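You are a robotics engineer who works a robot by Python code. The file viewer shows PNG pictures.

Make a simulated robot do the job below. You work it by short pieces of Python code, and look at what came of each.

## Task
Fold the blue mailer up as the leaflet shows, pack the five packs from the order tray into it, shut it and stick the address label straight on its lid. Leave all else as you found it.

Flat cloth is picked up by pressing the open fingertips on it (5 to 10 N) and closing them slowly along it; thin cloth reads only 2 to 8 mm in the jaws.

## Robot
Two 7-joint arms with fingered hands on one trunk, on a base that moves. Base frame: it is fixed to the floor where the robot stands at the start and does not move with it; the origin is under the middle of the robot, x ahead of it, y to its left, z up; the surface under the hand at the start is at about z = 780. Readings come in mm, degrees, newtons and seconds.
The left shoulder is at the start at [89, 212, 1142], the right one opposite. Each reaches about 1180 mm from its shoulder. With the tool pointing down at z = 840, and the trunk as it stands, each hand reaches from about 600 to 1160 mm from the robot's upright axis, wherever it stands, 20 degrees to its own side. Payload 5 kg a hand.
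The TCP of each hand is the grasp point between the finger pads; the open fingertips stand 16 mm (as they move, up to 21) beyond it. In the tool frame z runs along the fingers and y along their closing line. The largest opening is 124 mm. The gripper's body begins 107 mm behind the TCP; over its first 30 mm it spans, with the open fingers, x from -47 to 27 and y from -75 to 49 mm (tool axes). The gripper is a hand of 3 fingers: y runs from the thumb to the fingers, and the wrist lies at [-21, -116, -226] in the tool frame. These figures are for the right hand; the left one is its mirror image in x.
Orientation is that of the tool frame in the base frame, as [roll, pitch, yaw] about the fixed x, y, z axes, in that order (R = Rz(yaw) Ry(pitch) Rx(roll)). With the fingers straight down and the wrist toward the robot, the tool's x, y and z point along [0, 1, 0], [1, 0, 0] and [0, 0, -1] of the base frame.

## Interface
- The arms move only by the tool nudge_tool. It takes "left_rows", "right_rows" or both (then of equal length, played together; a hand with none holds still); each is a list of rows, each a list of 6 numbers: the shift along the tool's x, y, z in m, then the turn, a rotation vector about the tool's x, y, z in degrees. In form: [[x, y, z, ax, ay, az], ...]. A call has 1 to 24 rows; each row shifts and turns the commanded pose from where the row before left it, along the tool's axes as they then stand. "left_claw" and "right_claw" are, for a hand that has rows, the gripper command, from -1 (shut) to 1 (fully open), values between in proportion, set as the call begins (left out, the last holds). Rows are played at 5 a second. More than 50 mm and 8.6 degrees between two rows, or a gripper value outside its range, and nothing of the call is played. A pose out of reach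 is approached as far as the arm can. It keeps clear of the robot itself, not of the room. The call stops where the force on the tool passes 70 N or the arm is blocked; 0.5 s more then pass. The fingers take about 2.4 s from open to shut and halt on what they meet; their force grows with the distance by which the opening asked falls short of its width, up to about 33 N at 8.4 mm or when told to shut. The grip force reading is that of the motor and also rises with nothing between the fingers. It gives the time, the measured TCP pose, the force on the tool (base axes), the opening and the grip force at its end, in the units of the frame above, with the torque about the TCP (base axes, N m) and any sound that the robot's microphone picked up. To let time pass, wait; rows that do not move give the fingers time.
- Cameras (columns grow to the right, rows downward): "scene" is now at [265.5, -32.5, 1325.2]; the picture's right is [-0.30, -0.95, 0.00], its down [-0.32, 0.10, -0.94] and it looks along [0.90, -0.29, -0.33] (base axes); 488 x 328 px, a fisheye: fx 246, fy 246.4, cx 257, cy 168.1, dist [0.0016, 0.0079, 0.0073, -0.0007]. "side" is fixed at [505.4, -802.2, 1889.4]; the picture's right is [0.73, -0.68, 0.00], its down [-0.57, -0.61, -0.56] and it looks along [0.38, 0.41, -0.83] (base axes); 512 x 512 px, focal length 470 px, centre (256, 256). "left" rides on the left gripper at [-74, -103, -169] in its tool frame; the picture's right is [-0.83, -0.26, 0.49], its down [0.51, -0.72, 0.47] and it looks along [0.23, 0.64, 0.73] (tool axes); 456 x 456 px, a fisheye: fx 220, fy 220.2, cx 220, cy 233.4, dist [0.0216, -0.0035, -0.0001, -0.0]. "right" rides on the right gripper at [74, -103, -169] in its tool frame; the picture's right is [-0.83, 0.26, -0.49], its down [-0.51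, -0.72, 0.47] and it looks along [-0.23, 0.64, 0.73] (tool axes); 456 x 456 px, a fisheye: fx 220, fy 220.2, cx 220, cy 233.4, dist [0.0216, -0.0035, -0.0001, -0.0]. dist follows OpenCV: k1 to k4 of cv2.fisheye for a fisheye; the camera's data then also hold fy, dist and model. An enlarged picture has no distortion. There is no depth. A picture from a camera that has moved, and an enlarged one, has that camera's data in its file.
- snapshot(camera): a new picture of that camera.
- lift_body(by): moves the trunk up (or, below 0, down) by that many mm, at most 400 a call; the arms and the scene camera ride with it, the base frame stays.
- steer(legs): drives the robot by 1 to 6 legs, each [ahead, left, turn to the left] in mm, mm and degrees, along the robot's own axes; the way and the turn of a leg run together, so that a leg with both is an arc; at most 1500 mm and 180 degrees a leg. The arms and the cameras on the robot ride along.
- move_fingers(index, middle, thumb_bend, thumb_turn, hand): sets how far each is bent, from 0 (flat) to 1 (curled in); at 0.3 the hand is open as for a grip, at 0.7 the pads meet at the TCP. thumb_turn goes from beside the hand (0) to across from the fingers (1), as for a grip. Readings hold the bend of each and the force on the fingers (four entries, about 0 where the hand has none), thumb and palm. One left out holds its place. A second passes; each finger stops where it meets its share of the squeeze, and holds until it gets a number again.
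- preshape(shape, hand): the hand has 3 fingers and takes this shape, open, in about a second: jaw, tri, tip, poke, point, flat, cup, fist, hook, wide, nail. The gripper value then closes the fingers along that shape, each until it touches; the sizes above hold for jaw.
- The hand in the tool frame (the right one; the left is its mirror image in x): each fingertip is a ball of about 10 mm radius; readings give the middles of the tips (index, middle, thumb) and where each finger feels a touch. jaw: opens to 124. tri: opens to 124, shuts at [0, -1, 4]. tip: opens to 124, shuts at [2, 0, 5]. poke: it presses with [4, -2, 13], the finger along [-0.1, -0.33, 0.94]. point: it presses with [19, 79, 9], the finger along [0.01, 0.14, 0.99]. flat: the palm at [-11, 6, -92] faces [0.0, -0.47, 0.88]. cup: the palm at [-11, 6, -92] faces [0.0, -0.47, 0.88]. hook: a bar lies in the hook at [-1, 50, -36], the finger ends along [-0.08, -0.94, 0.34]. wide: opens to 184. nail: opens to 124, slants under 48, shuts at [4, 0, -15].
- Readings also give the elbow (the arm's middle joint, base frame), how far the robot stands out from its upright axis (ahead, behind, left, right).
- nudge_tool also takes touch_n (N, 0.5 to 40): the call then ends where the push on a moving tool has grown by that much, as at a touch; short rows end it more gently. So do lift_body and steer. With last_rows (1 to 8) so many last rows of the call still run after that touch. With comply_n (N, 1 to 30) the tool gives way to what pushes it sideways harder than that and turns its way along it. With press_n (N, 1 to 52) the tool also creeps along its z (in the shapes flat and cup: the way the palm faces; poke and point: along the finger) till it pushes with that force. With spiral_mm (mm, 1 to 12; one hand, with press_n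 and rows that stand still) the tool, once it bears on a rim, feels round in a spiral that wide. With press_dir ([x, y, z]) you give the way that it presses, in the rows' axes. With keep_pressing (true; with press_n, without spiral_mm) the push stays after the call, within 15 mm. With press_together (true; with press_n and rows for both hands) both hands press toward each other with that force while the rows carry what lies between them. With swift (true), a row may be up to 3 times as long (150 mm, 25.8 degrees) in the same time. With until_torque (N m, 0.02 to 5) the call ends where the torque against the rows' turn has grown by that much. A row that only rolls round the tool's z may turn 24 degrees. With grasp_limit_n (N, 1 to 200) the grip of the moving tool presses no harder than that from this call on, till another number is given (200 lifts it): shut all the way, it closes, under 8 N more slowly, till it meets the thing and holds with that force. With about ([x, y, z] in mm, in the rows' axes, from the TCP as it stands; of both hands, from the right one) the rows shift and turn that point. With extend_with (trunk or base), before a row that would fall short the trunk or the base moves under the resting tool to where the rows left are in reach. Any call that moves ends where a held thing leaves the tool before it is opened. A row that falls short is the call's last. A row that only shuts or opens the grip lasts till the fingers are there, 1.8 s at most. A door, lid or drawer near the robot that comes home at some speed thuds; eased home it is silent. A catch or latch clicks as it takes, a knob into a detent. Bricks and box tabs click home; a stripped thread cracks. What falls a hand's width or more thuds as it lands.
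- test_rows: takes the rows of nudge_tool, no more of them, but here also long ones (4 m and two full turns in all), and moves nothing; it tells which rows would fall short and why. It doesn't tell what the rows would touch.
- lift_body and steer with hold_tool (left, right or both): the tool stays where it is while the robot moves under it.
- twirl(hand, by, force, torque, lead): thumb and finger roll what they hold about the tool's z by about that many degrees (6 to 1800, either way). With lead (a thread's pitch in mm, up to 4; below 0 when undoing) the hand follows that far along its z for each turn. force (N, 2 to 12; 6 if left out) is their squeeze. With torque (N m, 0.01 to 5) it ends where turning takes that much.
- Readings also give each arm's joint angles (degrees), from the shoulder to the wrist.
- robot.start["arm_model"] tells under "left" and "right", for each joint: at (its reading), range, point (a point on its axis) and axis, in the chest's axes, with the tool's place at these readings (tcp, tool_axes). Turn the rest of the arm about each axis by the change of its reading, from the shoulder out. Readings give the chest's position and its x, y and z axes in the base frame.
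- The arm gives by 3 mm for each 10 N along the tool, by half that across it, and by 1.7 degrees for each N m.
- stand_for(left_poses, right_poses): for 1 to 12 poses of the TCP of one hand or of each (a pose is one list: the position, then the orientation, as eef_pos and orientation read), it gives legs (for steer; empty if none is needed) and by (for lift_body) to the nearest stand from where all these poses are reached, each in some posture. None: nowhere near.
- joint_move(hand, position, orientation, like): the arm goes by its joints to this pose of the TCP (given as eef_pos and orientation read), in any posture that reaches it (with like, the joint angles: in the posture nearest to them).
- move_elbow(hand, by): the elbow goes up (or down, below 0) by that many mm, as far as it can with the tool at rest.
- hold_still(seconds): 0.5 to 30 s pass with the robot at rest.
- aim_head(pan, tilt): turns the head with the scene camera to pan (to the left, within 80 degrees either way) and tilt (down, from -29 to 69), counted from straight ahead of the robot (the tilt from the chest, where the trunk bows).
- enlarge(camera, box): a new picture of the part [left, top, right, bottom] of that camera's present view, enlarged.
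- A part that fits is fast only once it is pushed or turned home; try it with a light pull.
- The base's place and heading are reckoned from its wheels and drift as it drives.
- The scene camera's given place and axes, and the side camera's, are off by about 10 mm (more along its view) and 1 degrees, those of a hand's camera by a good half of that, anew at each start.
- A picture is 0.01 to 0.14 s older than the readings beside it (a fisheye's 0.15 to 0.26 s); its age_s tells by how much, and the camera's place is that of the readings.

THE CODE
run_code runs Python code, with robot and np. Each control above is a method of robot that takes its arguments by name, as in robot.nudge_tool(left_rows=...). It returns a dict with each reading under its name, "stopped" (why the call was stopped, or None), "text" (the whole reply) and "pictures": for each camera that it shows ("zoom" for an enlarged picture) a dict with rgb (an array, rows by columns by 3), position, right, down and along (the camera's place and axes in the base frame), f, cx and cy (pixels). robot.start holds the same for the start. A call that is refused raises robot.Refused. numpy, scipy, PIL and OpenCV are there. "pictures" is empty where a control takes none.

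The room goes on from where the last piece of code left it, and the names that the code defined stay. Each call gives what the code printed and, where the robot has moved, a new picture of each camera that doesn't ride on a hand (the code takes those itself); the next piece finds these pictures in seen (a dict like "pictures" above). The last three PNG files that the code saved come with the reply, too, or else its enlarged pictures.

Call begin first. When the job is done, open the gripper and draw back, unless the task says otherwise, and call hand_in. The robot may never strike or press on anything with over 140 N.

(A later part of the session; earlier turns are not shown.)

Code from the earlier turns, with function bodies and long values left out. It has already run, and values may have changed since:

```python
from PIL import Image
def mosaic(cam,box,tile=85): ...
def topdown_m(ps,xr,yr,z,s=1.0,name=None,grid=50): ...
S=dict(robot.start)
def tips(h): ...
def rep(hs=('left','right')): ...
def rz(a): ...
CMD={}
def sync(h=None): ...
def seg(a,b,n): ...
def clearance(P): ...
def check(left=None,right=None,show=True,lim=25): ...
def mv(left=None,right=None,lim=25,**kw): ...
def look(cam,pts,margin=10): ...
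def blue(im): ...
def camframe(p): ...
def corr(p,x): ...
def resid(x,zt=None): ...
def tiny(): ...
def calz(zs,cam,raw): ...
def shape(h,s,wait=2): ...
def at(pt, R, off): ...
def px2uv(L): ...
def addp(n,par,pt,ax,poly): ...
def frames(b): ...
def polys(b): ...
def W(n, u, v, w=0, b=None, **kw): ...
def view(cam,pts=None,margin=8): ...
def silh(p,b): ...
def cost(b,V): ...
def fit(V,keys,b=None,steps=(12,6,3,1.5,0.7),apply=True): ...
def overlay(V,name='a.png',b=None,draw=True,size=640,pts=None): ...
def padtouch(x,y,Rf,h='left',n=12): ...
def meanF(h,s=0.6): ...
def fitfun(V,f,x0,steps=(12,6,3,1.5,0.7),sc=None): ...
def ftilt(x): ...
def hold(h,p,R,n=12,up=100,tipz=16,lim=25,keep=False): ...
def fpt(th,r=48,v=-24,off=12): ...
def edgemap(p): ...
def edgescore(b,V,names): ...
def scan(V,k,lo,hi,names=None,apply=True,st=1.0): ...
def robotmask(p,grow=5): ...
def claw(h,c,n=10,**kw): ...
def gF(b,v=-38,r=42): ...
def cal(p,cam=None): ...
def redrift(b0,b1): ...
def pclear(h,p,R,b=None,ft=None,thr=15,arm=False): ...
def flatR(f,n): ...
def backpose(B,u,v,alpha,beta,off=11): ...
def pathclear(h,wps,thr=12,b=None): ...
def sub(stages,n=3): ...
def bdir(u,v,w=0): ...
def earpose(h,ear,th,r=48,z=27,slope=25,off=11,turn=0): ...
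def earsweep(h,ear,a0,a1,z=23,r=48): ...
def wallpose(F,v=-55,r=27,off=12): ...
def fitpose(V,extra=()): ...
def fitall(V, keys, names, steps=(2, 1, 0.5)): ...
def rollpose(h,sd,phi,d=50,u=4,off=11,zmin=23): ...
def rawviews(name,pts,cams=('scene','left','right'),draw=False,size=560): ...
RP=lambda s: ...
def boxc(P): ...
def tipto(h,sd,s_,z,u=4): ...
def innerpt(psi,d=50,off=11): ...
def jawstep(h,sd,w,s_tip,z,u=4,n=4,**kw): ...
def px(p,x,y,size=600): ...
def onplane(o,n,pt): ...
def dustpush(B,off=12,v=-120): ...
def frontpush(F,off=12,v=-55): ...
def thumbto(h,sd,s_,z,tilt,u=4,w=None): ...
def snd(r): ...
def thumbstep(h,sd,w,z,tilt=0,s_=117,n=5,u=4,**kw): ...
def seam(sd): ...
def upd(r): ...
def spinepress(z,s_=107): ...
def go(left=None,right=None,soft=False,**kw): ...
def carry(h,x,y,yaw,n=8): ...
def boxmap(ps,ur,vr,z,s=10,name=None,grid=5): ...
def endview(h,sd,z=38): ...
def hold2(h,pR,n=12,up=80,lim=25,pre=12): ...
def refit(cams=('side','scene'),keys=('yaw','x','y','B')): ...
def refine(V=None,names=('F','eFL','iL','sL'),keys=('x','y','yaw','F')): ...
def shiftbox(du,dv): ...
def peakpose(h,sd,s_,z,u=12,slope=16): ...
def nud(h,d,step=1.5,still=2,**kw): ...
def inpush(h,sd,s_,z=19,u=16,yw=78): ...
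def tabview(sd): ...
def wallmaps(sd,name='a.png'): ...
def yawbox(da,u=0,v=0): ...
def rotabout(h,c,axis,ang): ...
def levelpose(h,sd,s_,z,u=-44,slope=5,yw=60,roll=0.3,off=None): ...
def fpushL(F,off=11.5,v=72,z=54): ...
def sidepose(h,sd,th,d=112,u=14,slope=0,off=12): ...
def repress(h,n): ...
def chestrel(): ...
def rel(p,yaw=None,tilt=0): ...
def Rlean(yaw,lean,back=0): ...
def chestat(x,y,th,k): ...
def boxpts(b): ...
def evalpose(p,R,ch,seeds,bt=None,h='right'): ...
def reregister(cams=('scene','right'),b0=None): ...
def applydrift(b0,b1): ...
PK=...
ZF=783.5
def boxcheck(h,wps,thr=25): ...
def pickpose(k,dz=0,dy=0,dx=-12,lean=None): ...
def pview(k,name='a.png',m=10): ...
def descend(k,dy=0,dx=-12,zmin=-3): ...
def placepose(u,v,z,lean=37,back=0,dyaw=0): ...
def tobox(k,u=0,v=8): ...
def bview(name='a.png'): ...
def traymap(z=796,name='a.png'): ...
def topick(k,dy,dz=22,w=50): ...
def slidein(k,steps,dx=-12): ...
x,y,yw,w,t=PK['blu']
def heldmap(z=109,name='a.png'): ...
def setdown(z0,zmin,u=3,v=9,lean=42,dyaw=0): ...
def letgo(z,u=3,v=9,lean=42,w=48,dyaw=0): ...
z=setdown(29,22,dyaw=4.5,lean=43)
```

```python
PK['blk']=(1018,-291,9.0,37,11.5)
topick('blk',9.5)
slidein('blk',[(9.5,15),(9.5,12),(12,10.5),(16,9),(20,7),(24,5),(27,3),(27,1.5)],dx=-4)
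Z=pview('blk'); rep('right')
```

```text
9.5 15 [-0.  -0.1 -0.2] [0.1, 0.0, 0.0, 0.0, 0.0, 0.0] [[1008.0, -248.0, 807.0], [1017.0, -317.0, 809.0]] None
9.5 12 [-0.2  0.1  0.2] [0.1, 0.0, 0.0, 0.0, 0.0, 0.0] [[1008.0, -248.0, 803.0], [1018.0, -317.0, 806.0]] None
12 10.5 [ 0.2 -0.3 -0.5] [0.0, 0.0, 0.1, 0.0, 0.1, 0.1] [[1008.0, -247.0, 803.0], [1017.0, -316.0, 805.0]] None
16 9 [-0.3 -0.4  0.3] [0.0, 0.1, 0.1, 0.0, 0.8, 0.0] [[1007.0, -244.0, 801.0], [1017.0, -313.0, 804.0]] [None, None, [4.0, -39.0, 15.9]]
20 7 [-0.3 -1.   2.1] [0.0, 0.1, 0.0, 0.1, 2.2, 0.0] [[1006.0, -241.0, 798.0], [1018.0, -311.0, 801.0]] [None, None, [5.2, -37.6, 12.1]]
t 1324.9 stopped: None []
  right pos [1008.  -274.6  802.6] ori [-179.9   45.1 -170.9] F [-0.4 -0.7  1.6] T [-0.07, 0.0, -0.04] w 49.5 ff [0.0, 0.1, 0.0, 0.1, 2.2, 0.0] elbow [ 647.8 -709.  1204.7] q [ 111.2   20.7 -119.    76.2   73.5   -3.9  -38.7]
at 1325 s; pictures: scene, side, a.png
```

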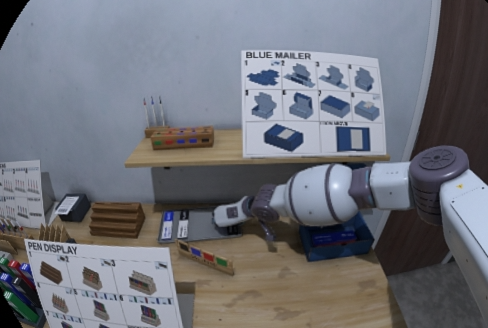

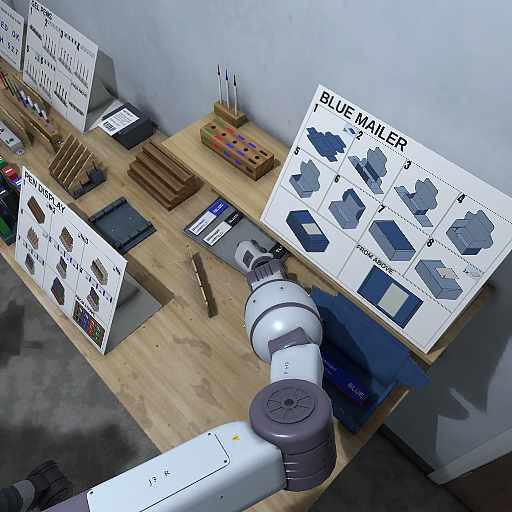

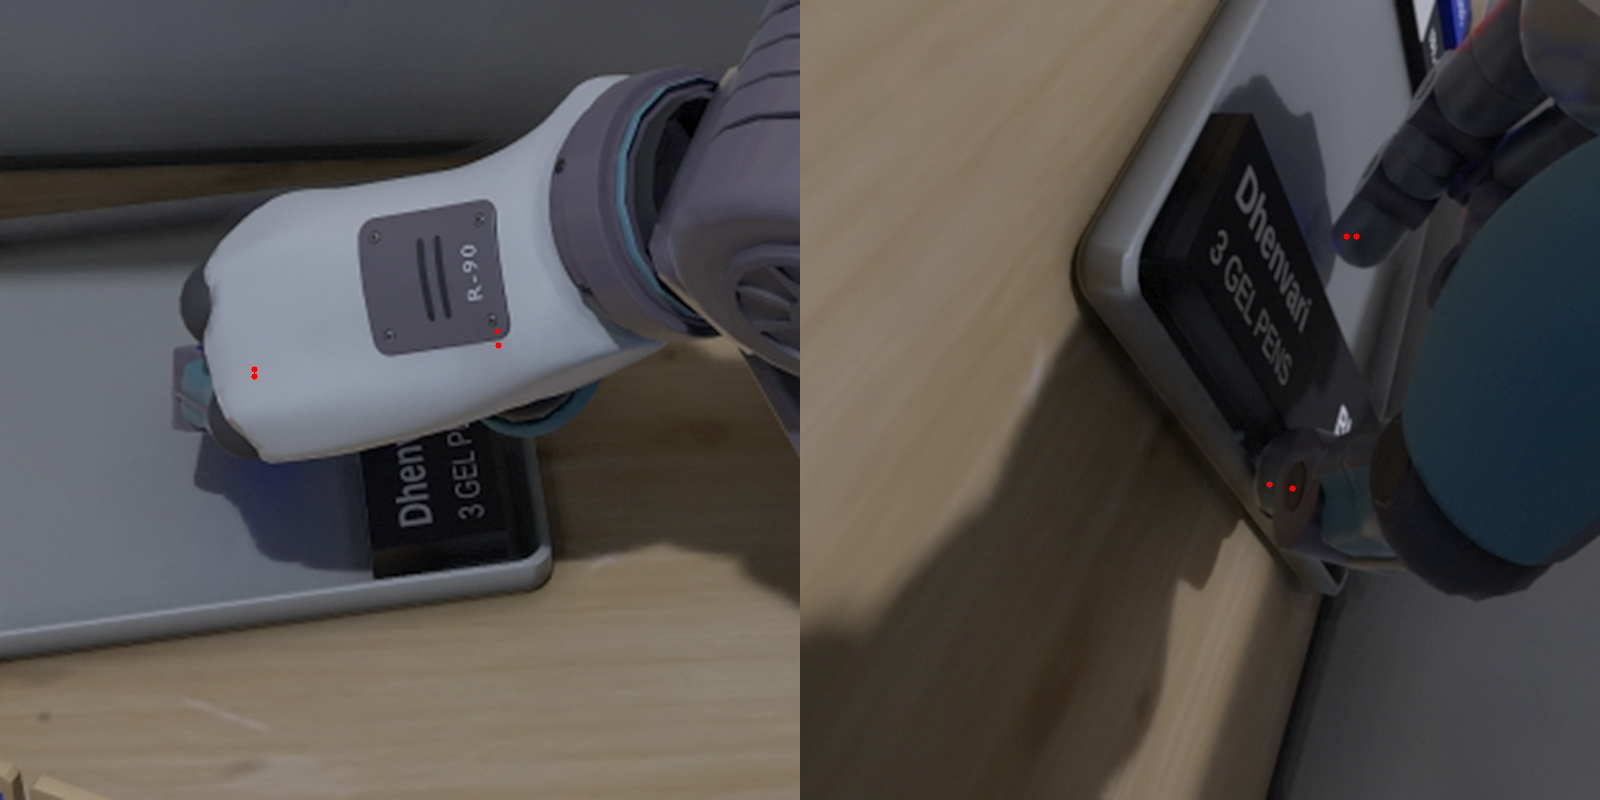

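```python
go(right=pickpose('blk',dz=10.5,dy=20,dx=-4),step=2,quiet=True)
slidein('blk',[(25,10.5),(30,10),(33,8),(36,5),(38,3),(38,1.5)],dx=-4)
Z=pview('blk')
```

```text
25 10.5 [-0.3 -0.7  0.2] [0.0, 0.0, 0.0, 0.1, 0.2, 0.0] [[1006.0, -236.0, 801.0], [1015.0, -305.0, 803.0]] [None, None, [4.6, -39.5, 16.7]]
30 10 [ 0.1 -0.   0.2] [0.0, 0.0, 0.0, 0.1, 0.2, 0.1] [[1005.0, -229.0, 803.0], [1016.0, -298.0, 806.0]] None
33 8 [0.2 0.1 0.9] [0.1, 0.0, 0.0, 0.0, 0.8, 0.1] [[1005.0, -225.0, 799.0], [1014.0, -294.0, 801.0]] [None, None, [3.5, -36.0, 10.1]]
36 5 [-0.2  0.2 -0.3] [0.1, 0.0, 0.0, 0.0, 0.1, 0.1] [[1004.0, -223.0, 796.0], [1014.0, -293.0, 798.0]] None
38 3 [ 0.3 -0.2  0.1] [0.0, 0.1, 0.0, 0.1, 0.0, 0.0] [[1004.0, -221.0, 795.0], [1014.0, -290.0, 797.0]] None
38 1.5 [-0.  -0.2  1.8] [1.5, 0.0, 0.1, 0.0, 0.5, 0.0] [[1004.0, -220.0, 796.0], [1013.0, -290.0, 798.0]] [[4.5, 38.1, 17.4], None, [4.2, -39.5, 15.1]]
at 1332 s; pictures: scene, side, a.png
```

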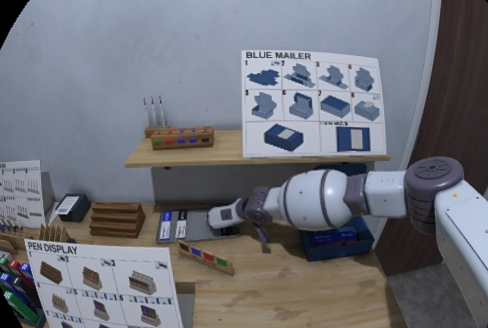

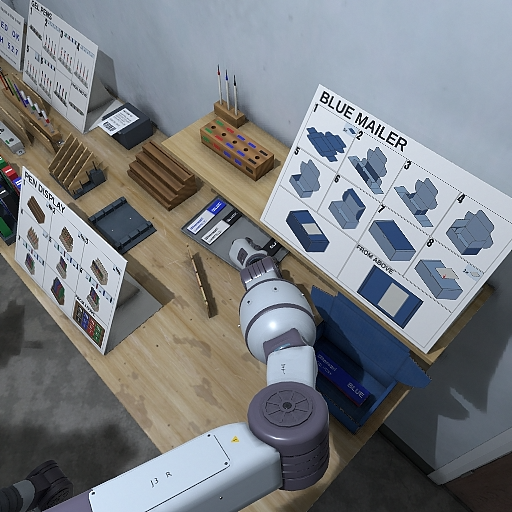

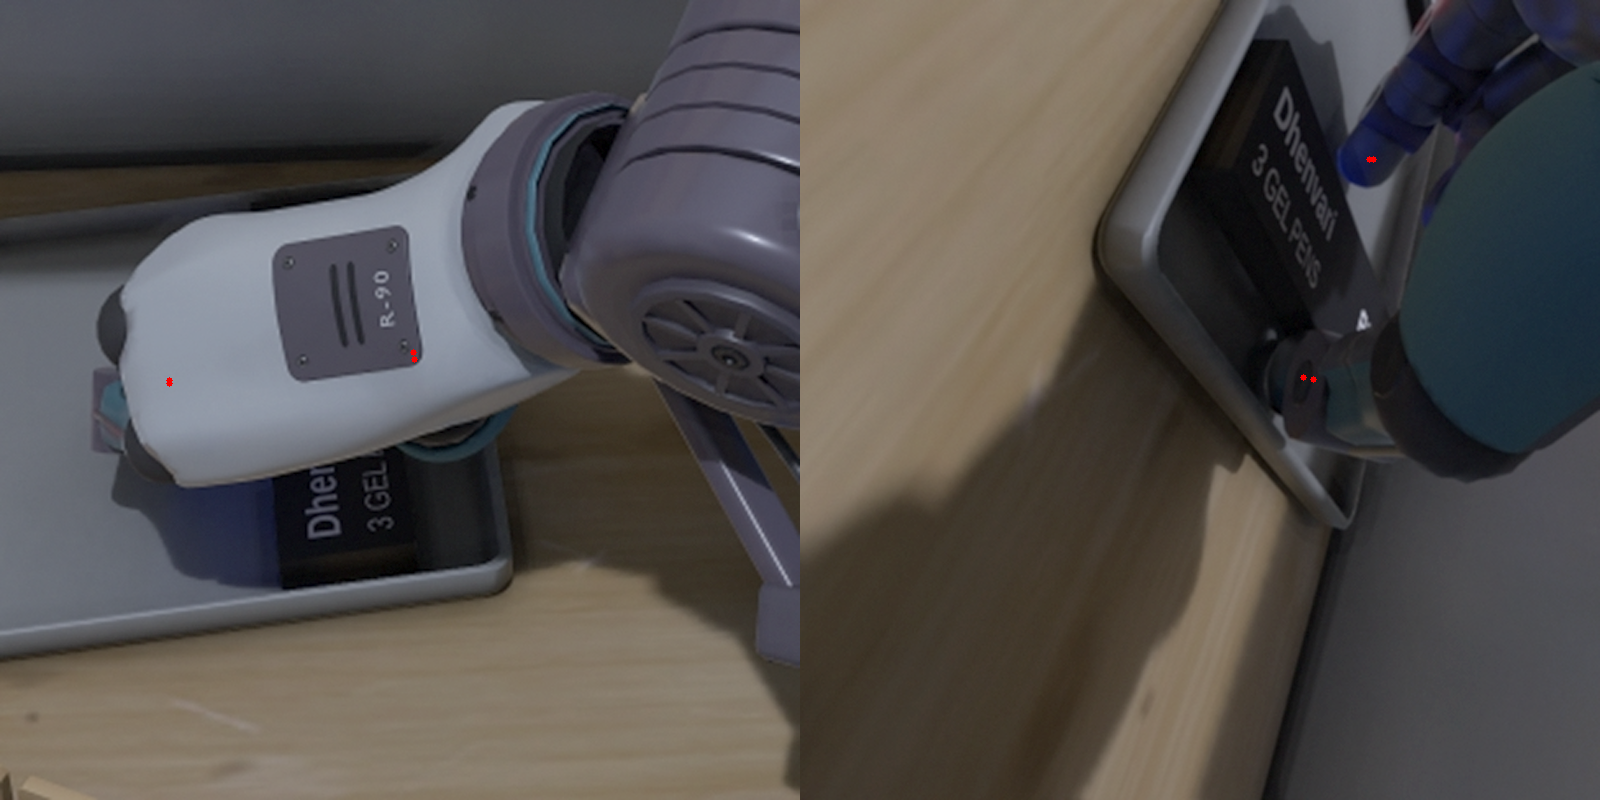

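```python
go(right=pickpose('blk',dz=2.5,dy=38,dx=-4),step=2,quiet=True)
claw('right',-1,n=12,grasp_limit_n=16); print(S['right_touch'],meanF('right'))
go(right=(CMD['right'][0]+[0,0,18],None),step=3,quiet=True); print(S['right_width'],S['right_finger forces'],meanF('right'),S['right_touch'])
Z=pview('blk','b.png')
assert S['right_width']>25
x,y,yw,w,t=PK['blk']; PK['blk']=(x,y+38,yw,w,t)
tobox('blk',u=3,v=2); rep('right')
heldmap(104)
```

```text
right claw -1 w 33.1 grip 15.5 [[0.7, 24.6, 4.3], [-12.7, -3.3, -70.7], [0.3, -27.3, 4.0]] [15.8, 0.0, 0.0, 0.0, 13.2, 0.1] None
[[2.4, 19.6, 6.9], None, [1.5, -19.7, 4.3]] [0.6 0.2 2.7]
33.3 [6.3, 0.1, 0.0, 0.0, 6.4, 0.0] [ 0.5  0.3 -0.9] [[1.1, 17.3, 5.2], None, [0.7, -20.1, 3.9]]
{'palm': 10, 'index': 10, 'middle': 10}
t 1346.0 stopped: None []
  right pos [ 901.6 -632.7  888.6] ori [179.8  45.1  92.9] F [ 0.4 -0.1 -0.2] T [0.03, -0.02, 0.02] w 33.6 ff [6.3, 0.0, 0.1, 0.0, 6.1, 0.1] elbow [ 529.7 -861.7 1066. ] q [ 85.   41.2 -73.2 103.8  11.3 -99.3  36.1]
at 1346 s; pictures: scene, side, b.png, a.png
```

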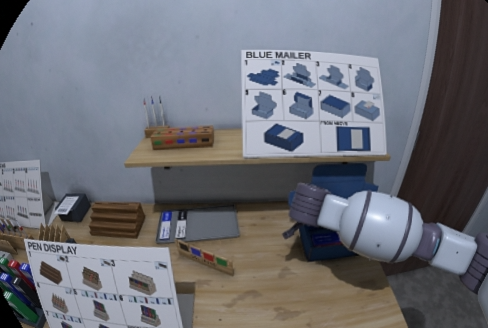

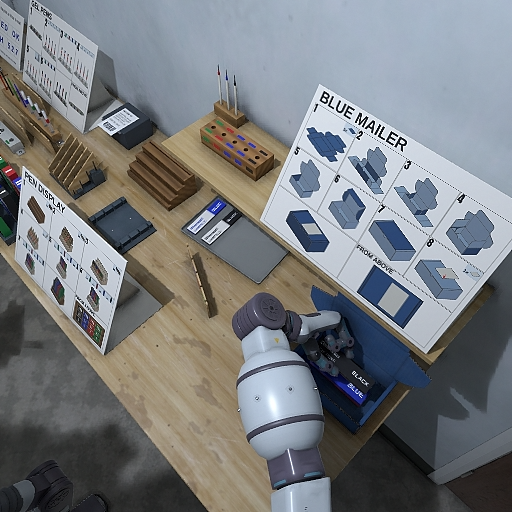

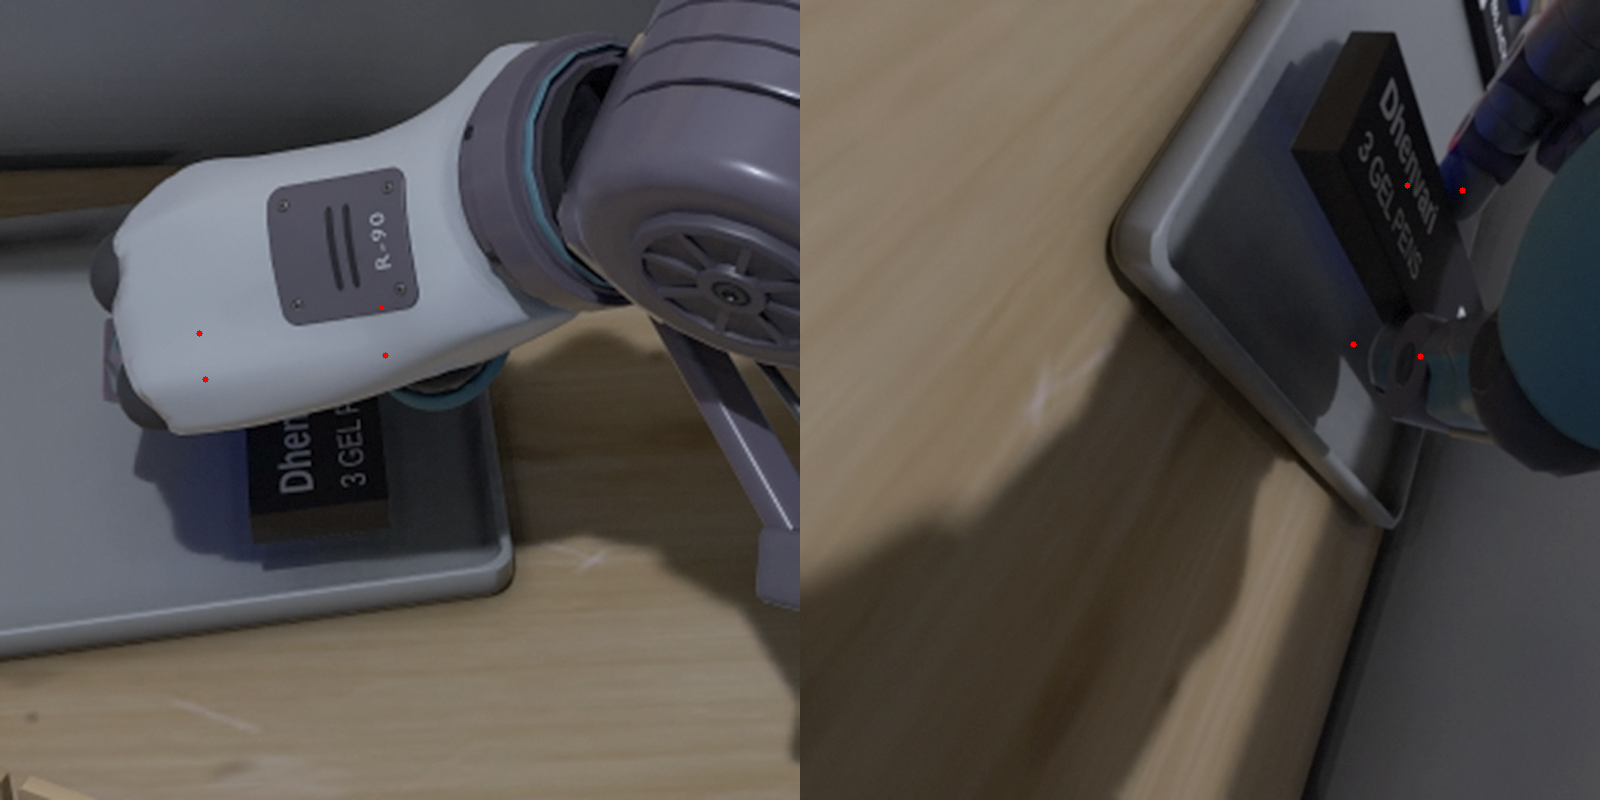

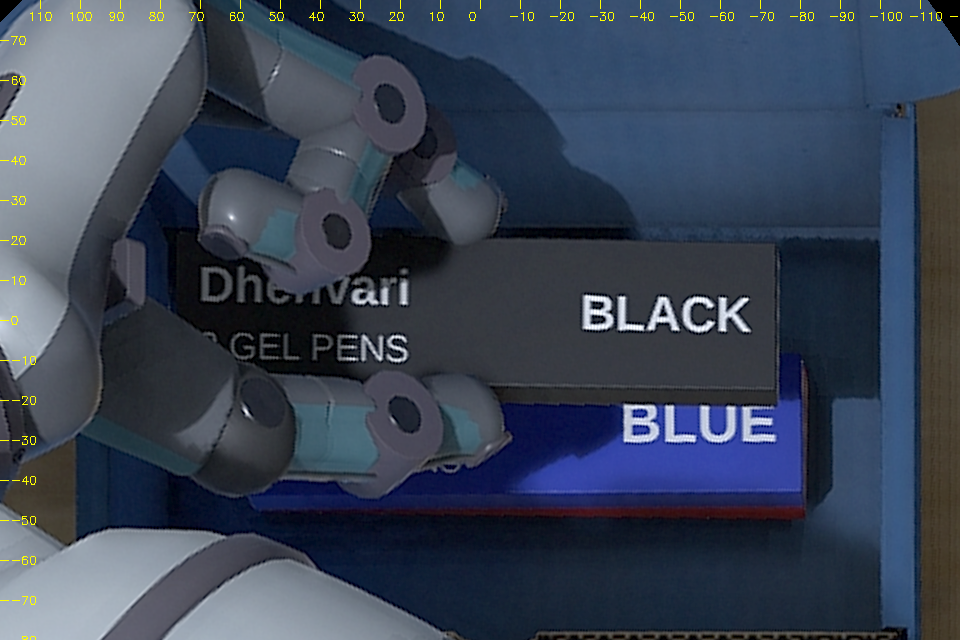

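```python
z=setdown(42,33,u=4,v=0,dyaw=0.5,lean=45); letgo(z,u=4,v=0,dyaw=0.5,lean=45)
TP=[np.array([x,y,793.]) for x in(905,1100) for y in(5,-325)]
def traymap(z=791,name='a.png'):
    Zs=view('scene',TP,margin=3); ps=[cal(dict(p,cam='side')) for p in mosaic('side',[175,185,300,295],tile=65)]
    Image.fromarray(np.hstack([topdown_m(q,(880,1110),(-340,10),z,s=2.5,grid=20) for q in([Zs],ps)])).save(name)
heldmap(37,'b.png'); traymap()
```

```text
42.0 [ 0.4 -0.4 -0.7] [6.2, 0.0, 0.1, 0.0, 6.2, 0.0] None
40.0 [-0.   0.1 -0.2] [6.1, 0.0, 0.0, 0.1, 6.1, 0.0] None
38.0 [ 0.8 -0.3  2.2] [12.7, 0.0, 0.1, 0.0, 12.0, 0.0] None
right claw -0.22580645161290325 w 50.7 grip 0.1 [[-1.0, 34.2, 5.5], [-12.3, -4.0, -56.8], [0.2, -35.6, 3.2]] [0.1, 0.1, 0.1, 0.1, 0.0, 0.0] None
at 1358 s; pictures: scene, side, b.png, a.png
```

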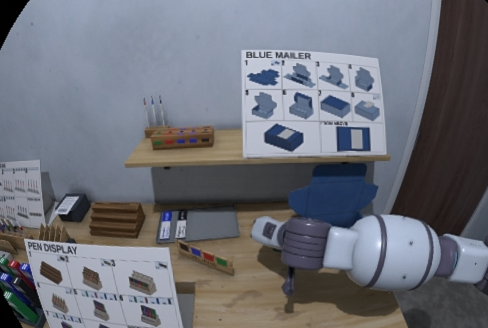

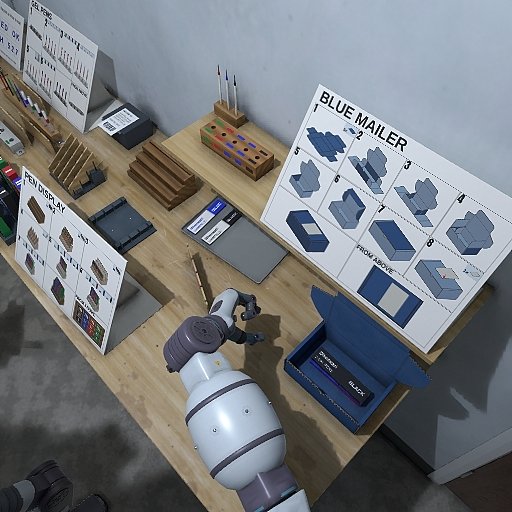

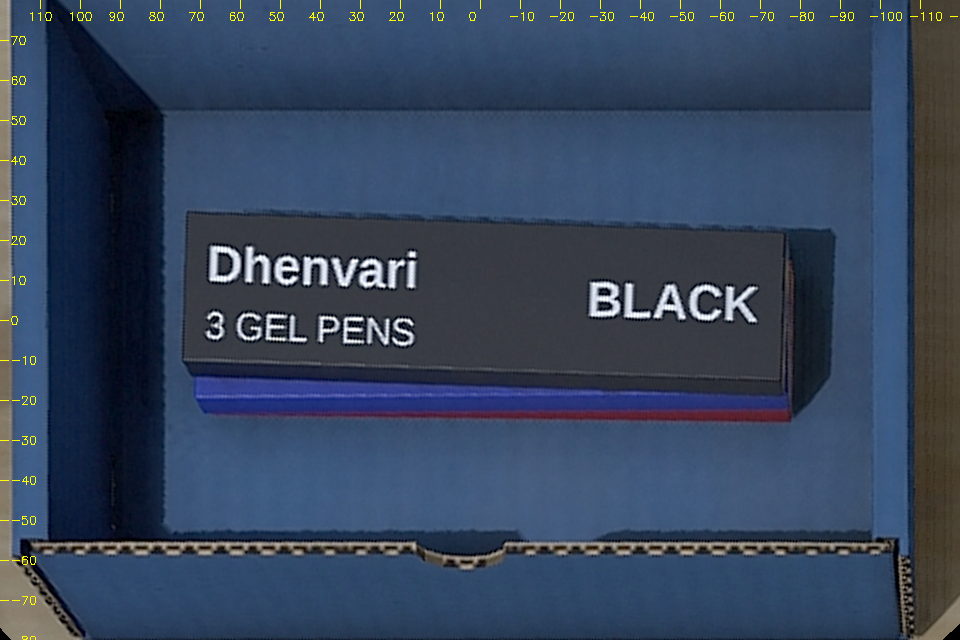

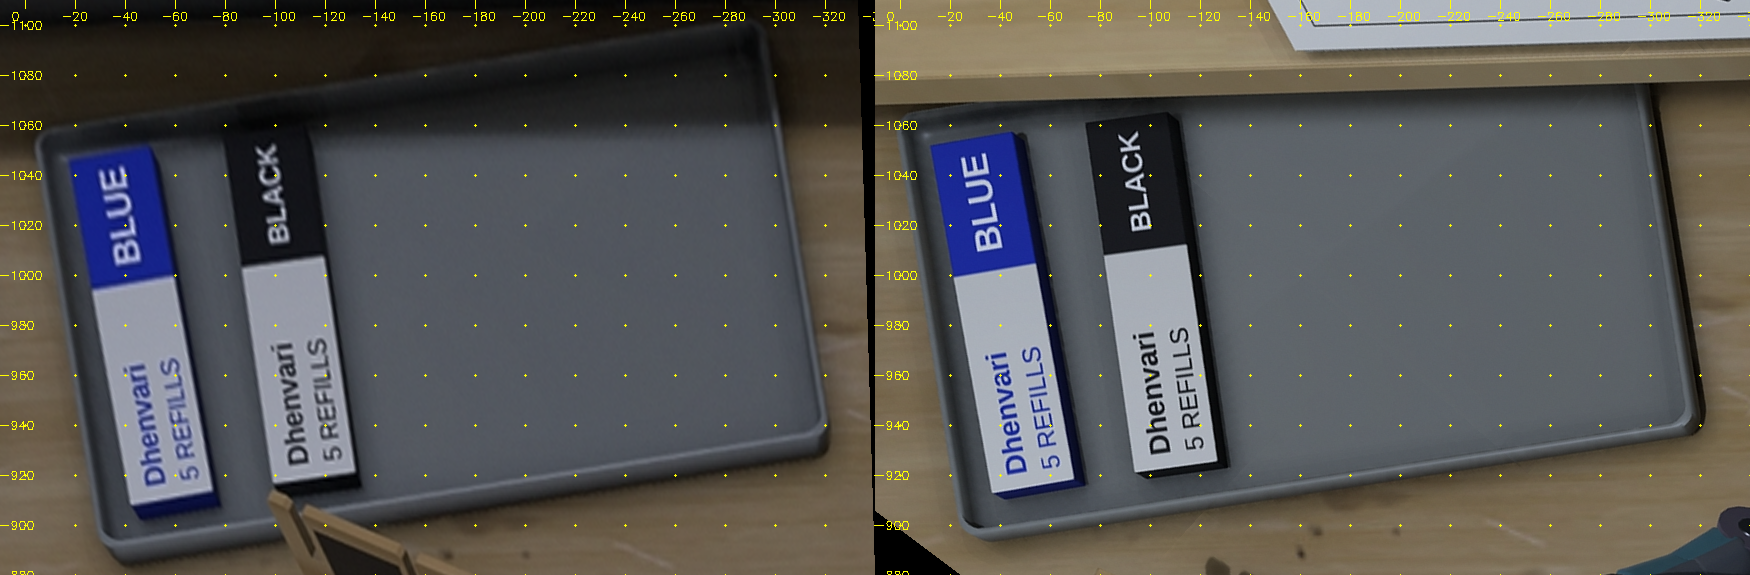

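```python
PK['kR']=(990,-102,7.7,33,7); PK['bR']=(982,-43,9.8,33,7)
p,R=pickpose('kR',dz=0,dy=-4); print(clearance({'right':[(p,R),(p+[0,0,20],R)]}))
topick('kR',-4,dz=20,w=43)
slidein('kR',[(-4,12),(-4,8),(-4,5),(-4,3),(-4,1.5),(-4,0),(-4,-1.5)],dx=-8)
Z=pview('kR'); rep('right')
```

```text
{('right', 'board'): (102, 'cam'), ('right', 'shelf'): (19, 'wrist'), ('right', 'divider'): (17, 'cam'), ('right', 'wall'): (133, 'thumb'), ('right', 'table'): (61, 'palm'), ('right', 'q'): (array([100.,   9., -98.,  69.,  65., -24., -37.]), 0, array([ 648., -609., 1122.])), ('both', 'hands'): (307, 'upper', 'upper')}
-4 12 [-0.  -0.1  0. ] [0.1, 0.0, 0.0, 0.1, 0.0, 0.1] [[980.0, -76.0, 803.0], [988.0, -139.0, 805.0]] None
-4 8 [-0.4 -0.   0.4] [0.2, 0.0, 0.1, 0.1, 0.1, 0.0] [[980.0, -78.0, 799.0], [988.0, -140.0, 801.0]] None
-4 5 [ 0.1  0.2 -0. ] [0.1, 0.0, 0.1, 0.0, 0.0, 0.0] [[980.0, -78.0, 796.0], [987.0, -141.0, 799.0]] None
-4 3 [0.6 0.1 2. ] [0.9, 0.0, 0.1, 0.0, 1.3, 0.1] [[979.0, -77.0, 794.0], [989.0, -139.0, 797.0]] [[4.3, 33.1, 15.7], None, [4.1, -36.6, 16.9]]
t 1368.5 stopped: None []
  right pos [ 980.8 -108.1  799.4] ori [ 180.    40.1 -172.4] F [-0.3  0.   2.7] T [0.0, 0.0, -0.03] w 43.8 ff [0.9, 0.0, 0.1, 0.0, 1.3, 0.1] elbow [ 642.3 -605.6 1098.7] q [ 97.    8.4 -94.5  67.1  64.9 -24.5 -41.6]
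at 1368 s; pictures: scene, side, a.png
```

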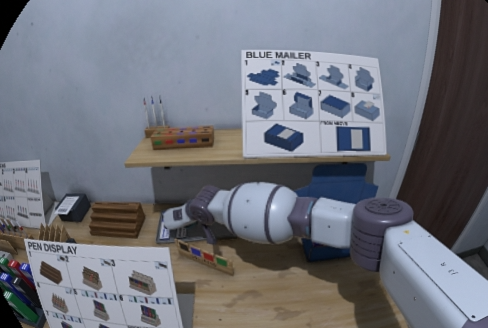

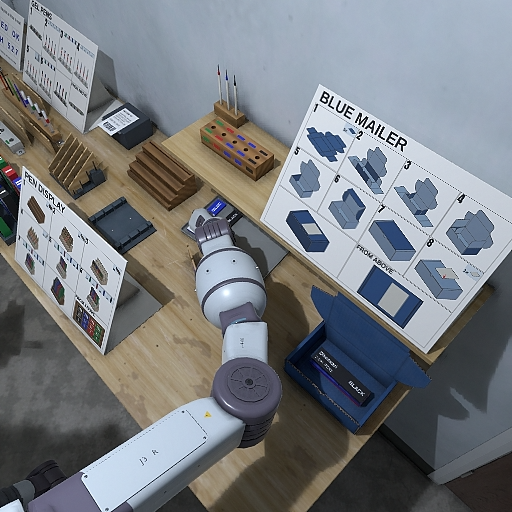

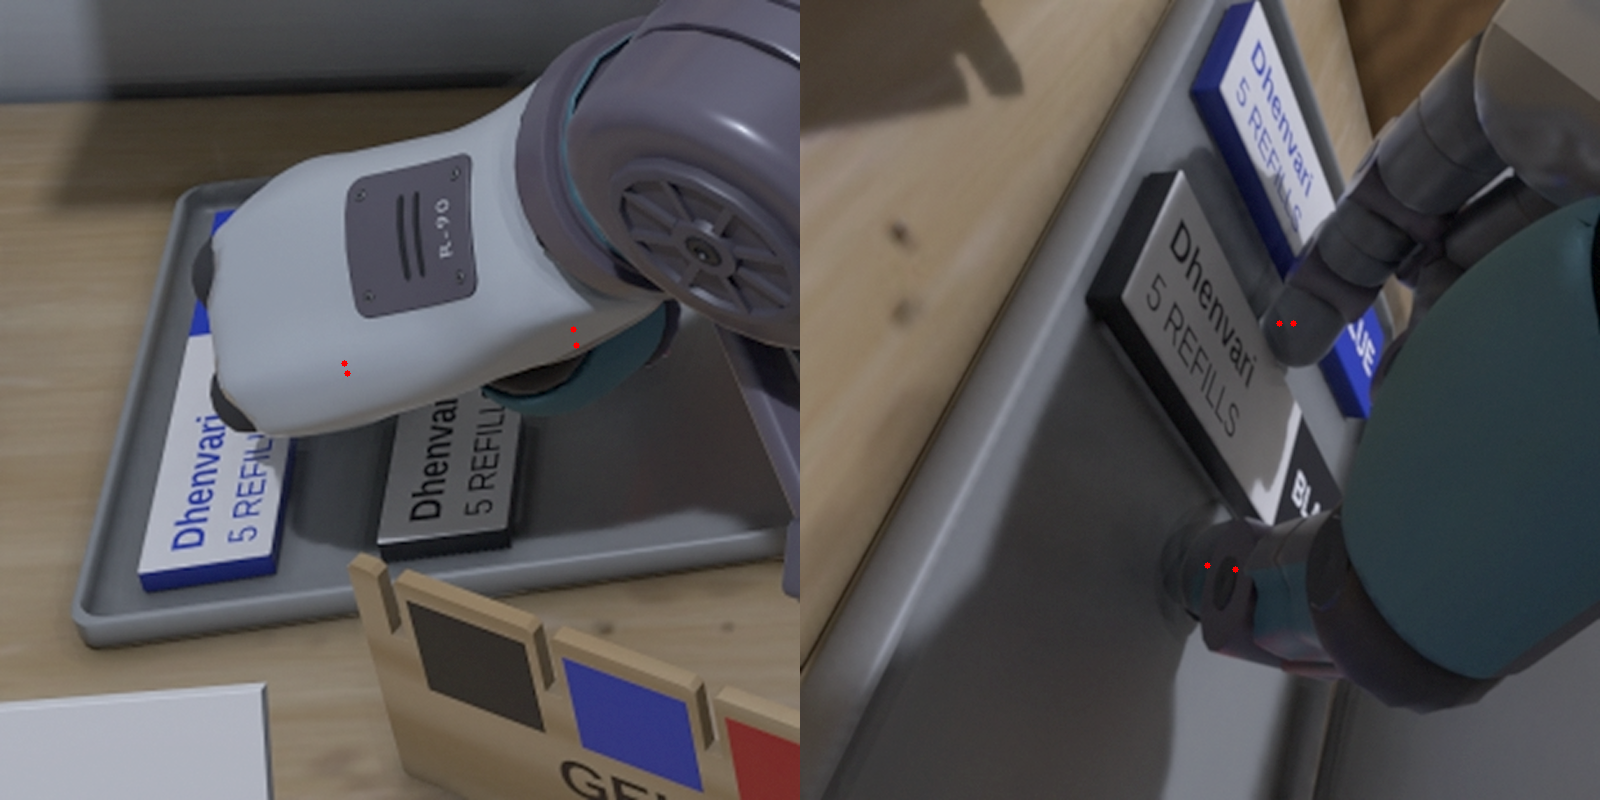

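```python
claw('right',-1,n=14,grasp_limit_n=9); print(S['right_touch'],meanF('right'))
go(right=(CMD['right'][0]+[0,0,15],None),step=2,quiet=True,soft=True); print(S['stopped'],S['right_width'],S['right_finger forces'],meanF('right'),S['right_touch'])
Z=pview('kR')
```

```text
right claw -1 w 21.9 grip 5.5 [[1.5, 19.4, 5.4], [-13.4, -4.1, -64.7], [-2.3, -17.7, 2.8]] [3.2, 0.0, 0.1, 0.0, 4.6, 0.1] None
[[4.7, 12.3, 8.7], None, [4.3, -17.5, 10.2]] [-1.3  1.5  5.3]
stopped in row 7 (right hand): the held thing left the tool; the commanded pose is now the measured one 12.9 [0.1, 0.0, 0.1, 0.1, 0.0, 0.0] [ 0.3  0.  -0.6] None
at 1375 s; pictures: scene, side, a.png
```

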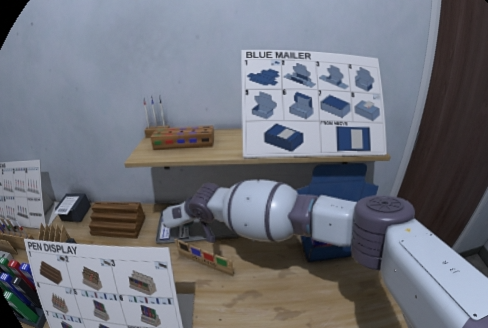

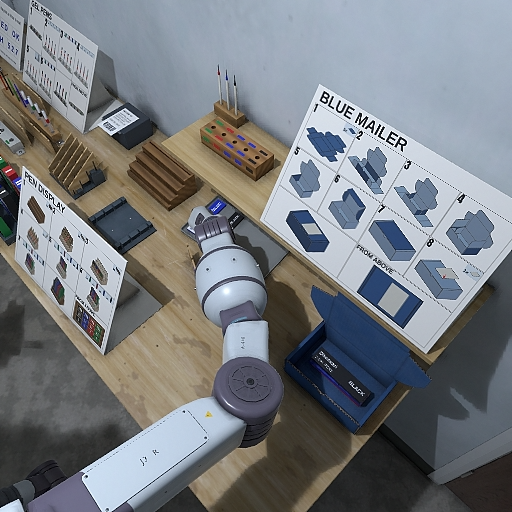

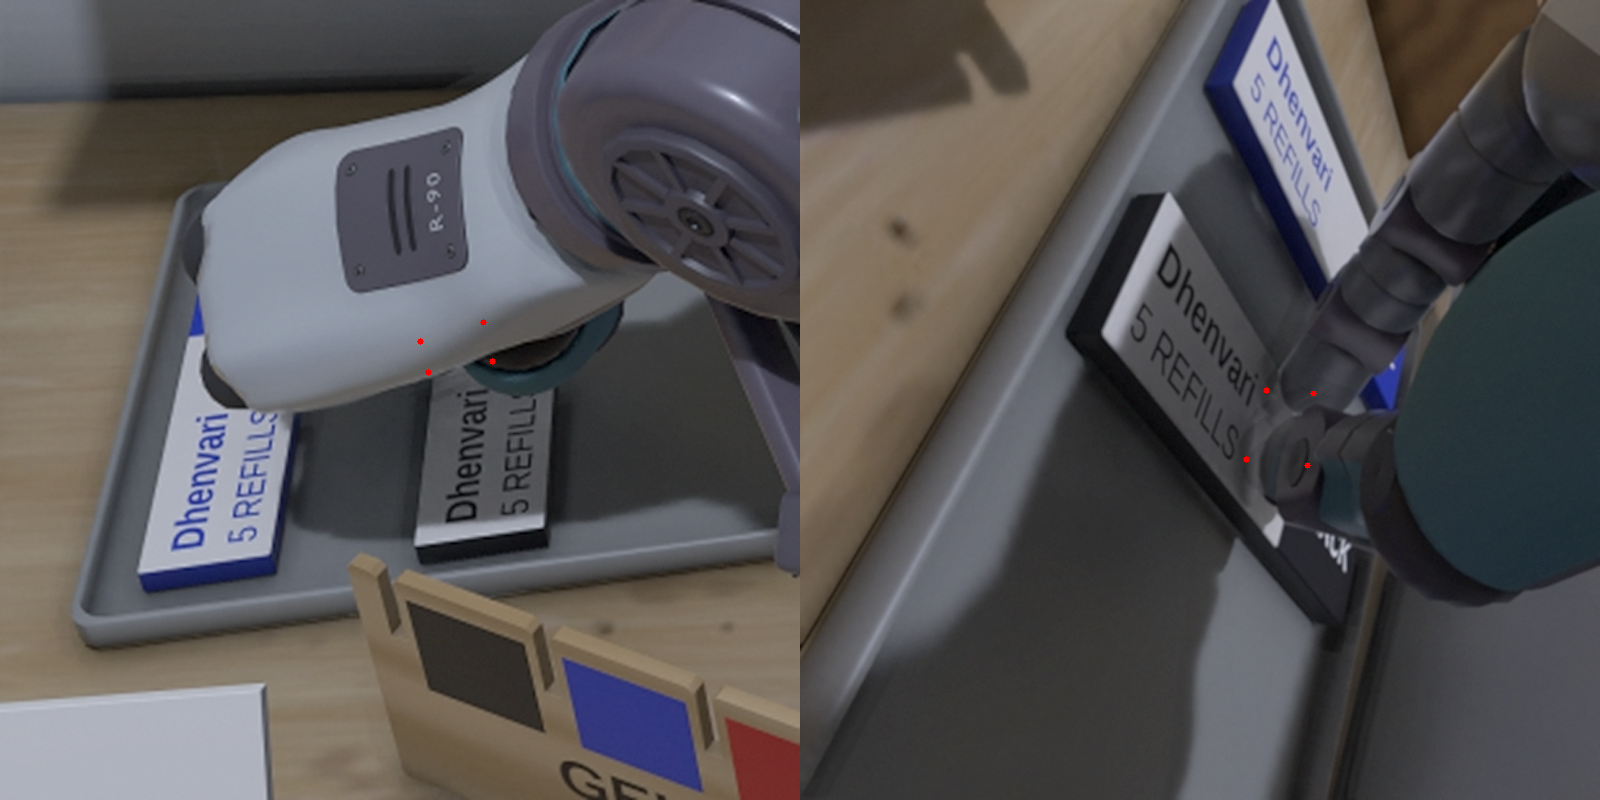

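```python
sync('right')
p,R=pickpose('kR',dz=20,dy=-4)
mv(right=[(CMD['right'][0]+[-15,0,12],None),(p+[-45,0,45],R),(np.array([870,-300,890]),Rlean(90,35))],quiet=True,lim=12)
shape('right','nail',1); claw('right',-1+2*44/124,n=10,grasp_limit_n=200)
T=tips('right'); Z=[view(c,list(T[[0,2]]),margin=14) for c in('right','side','scene')]
overlay(Z,size=580,draw=False,name='b.png',pts=T[[0,2]]); traymap()
for w in(36,30): claw('right',-1+2*w/124,n=6)
claw('right',-1+2*44/124,n=6)
```

```text
right nail [[1.4, 71.4, 3.0], [-13.6, -3.5, -57.1], [0.1, -71.7, 2.1]]
right claw -0.29032258064516125 w 43.3 grip 0.2 [[3.9, 32.2, -15.5], [-13.6, -3.5, -57.1], [2.9, -33.0, -16.5]] [0.0, 0.0, 0.0, 0.1, 0.0, 0.0] None
right claw -0.4193548387096774 w 36.2 grip 0.0 [[3.8, 28.0, -14.7], [-13.6, -3.5, -57.1], [2.7, -28.9, -15.7]] [0.0, 0.0, 0.1, 0.0, 0.0, 0.1] None
right claw -0.5161290322580645 w 30.6 grip 0.1 [[5.0, 25.1, -14.7], [-12.4, -4.4, -56.5], [3.1, -25.6, -17.0]] [0.0, 0.0, 0.0, 0.1, 0.1, 0.0] None
right claw -0.29032258064516125 w 44.1 grip 0.0 [[3.2, 31.9, -15.2], [-12.4, -4.4, -56.5], [2.8, -33.2, -16.6]] [0.0, 0.0, 0.0, 0.0, 0.0, 0.1] None
at 1388 s; pictures: scene, side, b.png, a.png
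```

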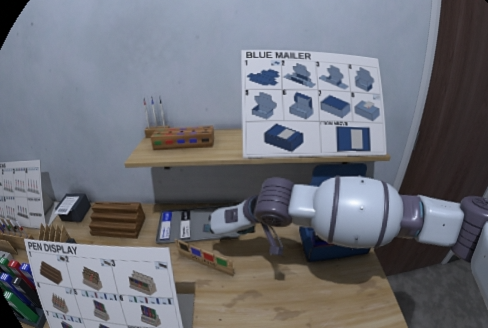

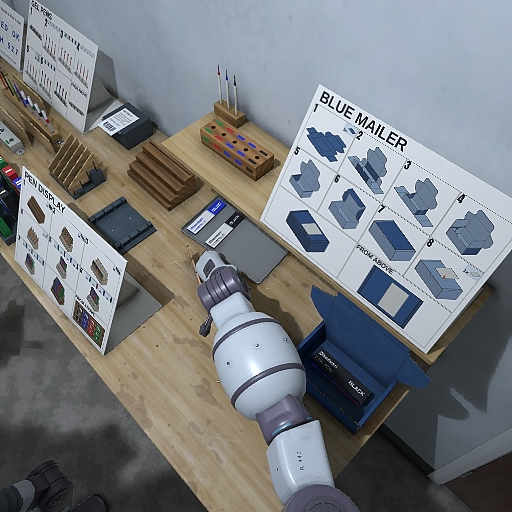

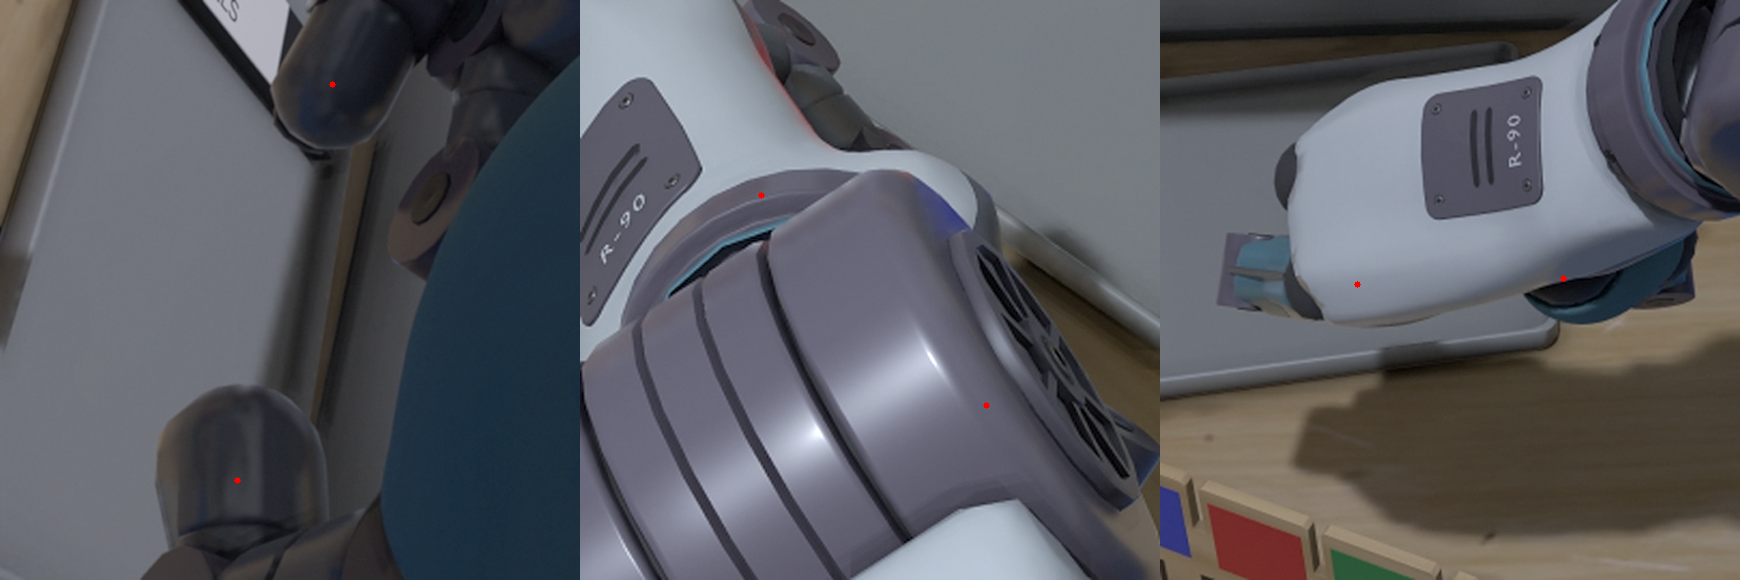

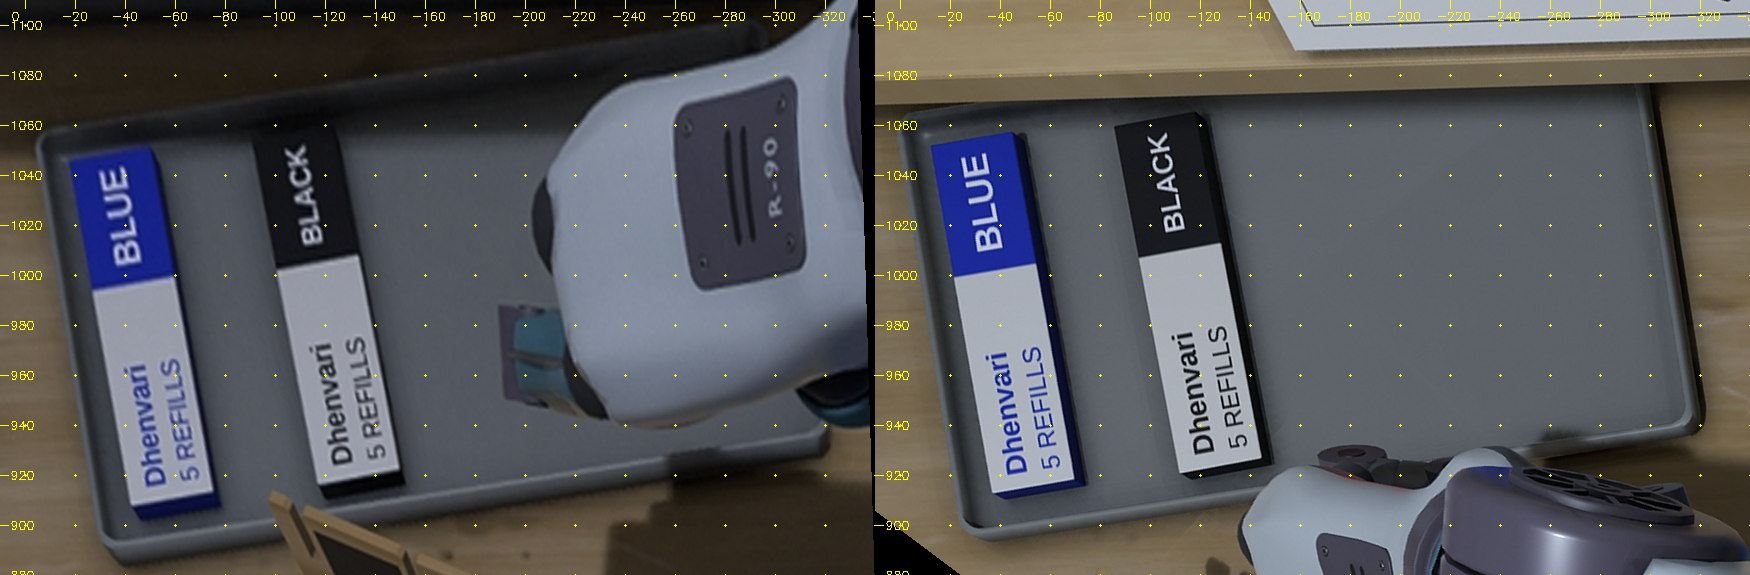

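```python
PK['kR']=(990,-117,10.6,33,7)
TOFF=[3.3,0,-16]; NL=31
def pickpose(k,dz=0,dy=0,dx=-8,lean=None):
    x,y,yw,w,t=PK[k]; R=Rlean(90+yw,lean or NL)
    return at(np.array([x,y,ZF+10+dz])+rz(yw)@[dx,dy,0],R,TOFF)
p,R=pickpose('kR',dz=1); 
for d in([0,0,0],[0,0,16],[-45,0,45],[-45,0,62]):
    c=clearance({'right':[(p+d,R)]}); print(d,c[('right','shelf')],c[('right','divider')],c[('right','board')])
p,R=pickpose('kR',dz=17)
mv(right=[(p+[-50,-20,35],R),(p,R)],step=15,quiet=True,lim=14,right_claw=-1+2*46/124)
slidein('kR',[(0,10),(0,7),(0,5),(0,3.5),(0,2),(0,0.5),(0,-1),(0,-2.5)],dx=-8)
Z=pview('kR')
```

```text
[0, 0, 0] (27, 'forearm') (42, 'palm') (138, 'forearm')
[0, 0, 16] (16, 'wrist') (51, 'palm') (141, 'forearm')
[-45, 0, 45] (-9, 'wrist') (47, 'thumb') (108, 'cam')
[-45, 0, 62] (-22, 'wrist') (57, 'index') (110, 'cam')
check: every row is in reach {('right', 'shelf'): (-11, 'wrist')} 
Traceback (most recent call last):
  File "code176", line 10, in <module>
    mv(right=[(p+[-50,-20,35],R),(p,R)],step=15,quiet=True,lim=14,right_claw=-1+2*46/124)
    ~~^^^^^^^^^^^^^^^^^^^^^^^^^^^^^^^^^^^^^^^^^^^^^^^^^^^^^^^^^^^^^^^^^^^^^^^^^^^^^^^^^^^
  File "code16", line 58, in mv
    if not check(left,right,show=False,lim=lim): raise RuntimeError('check failed')
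                                                 ^^^^^^^^^^^^^^^^^^^^^^^^^^^^^^^^^^
RuntimeError: check failed
at 1388 s; pictures: scene, side
```

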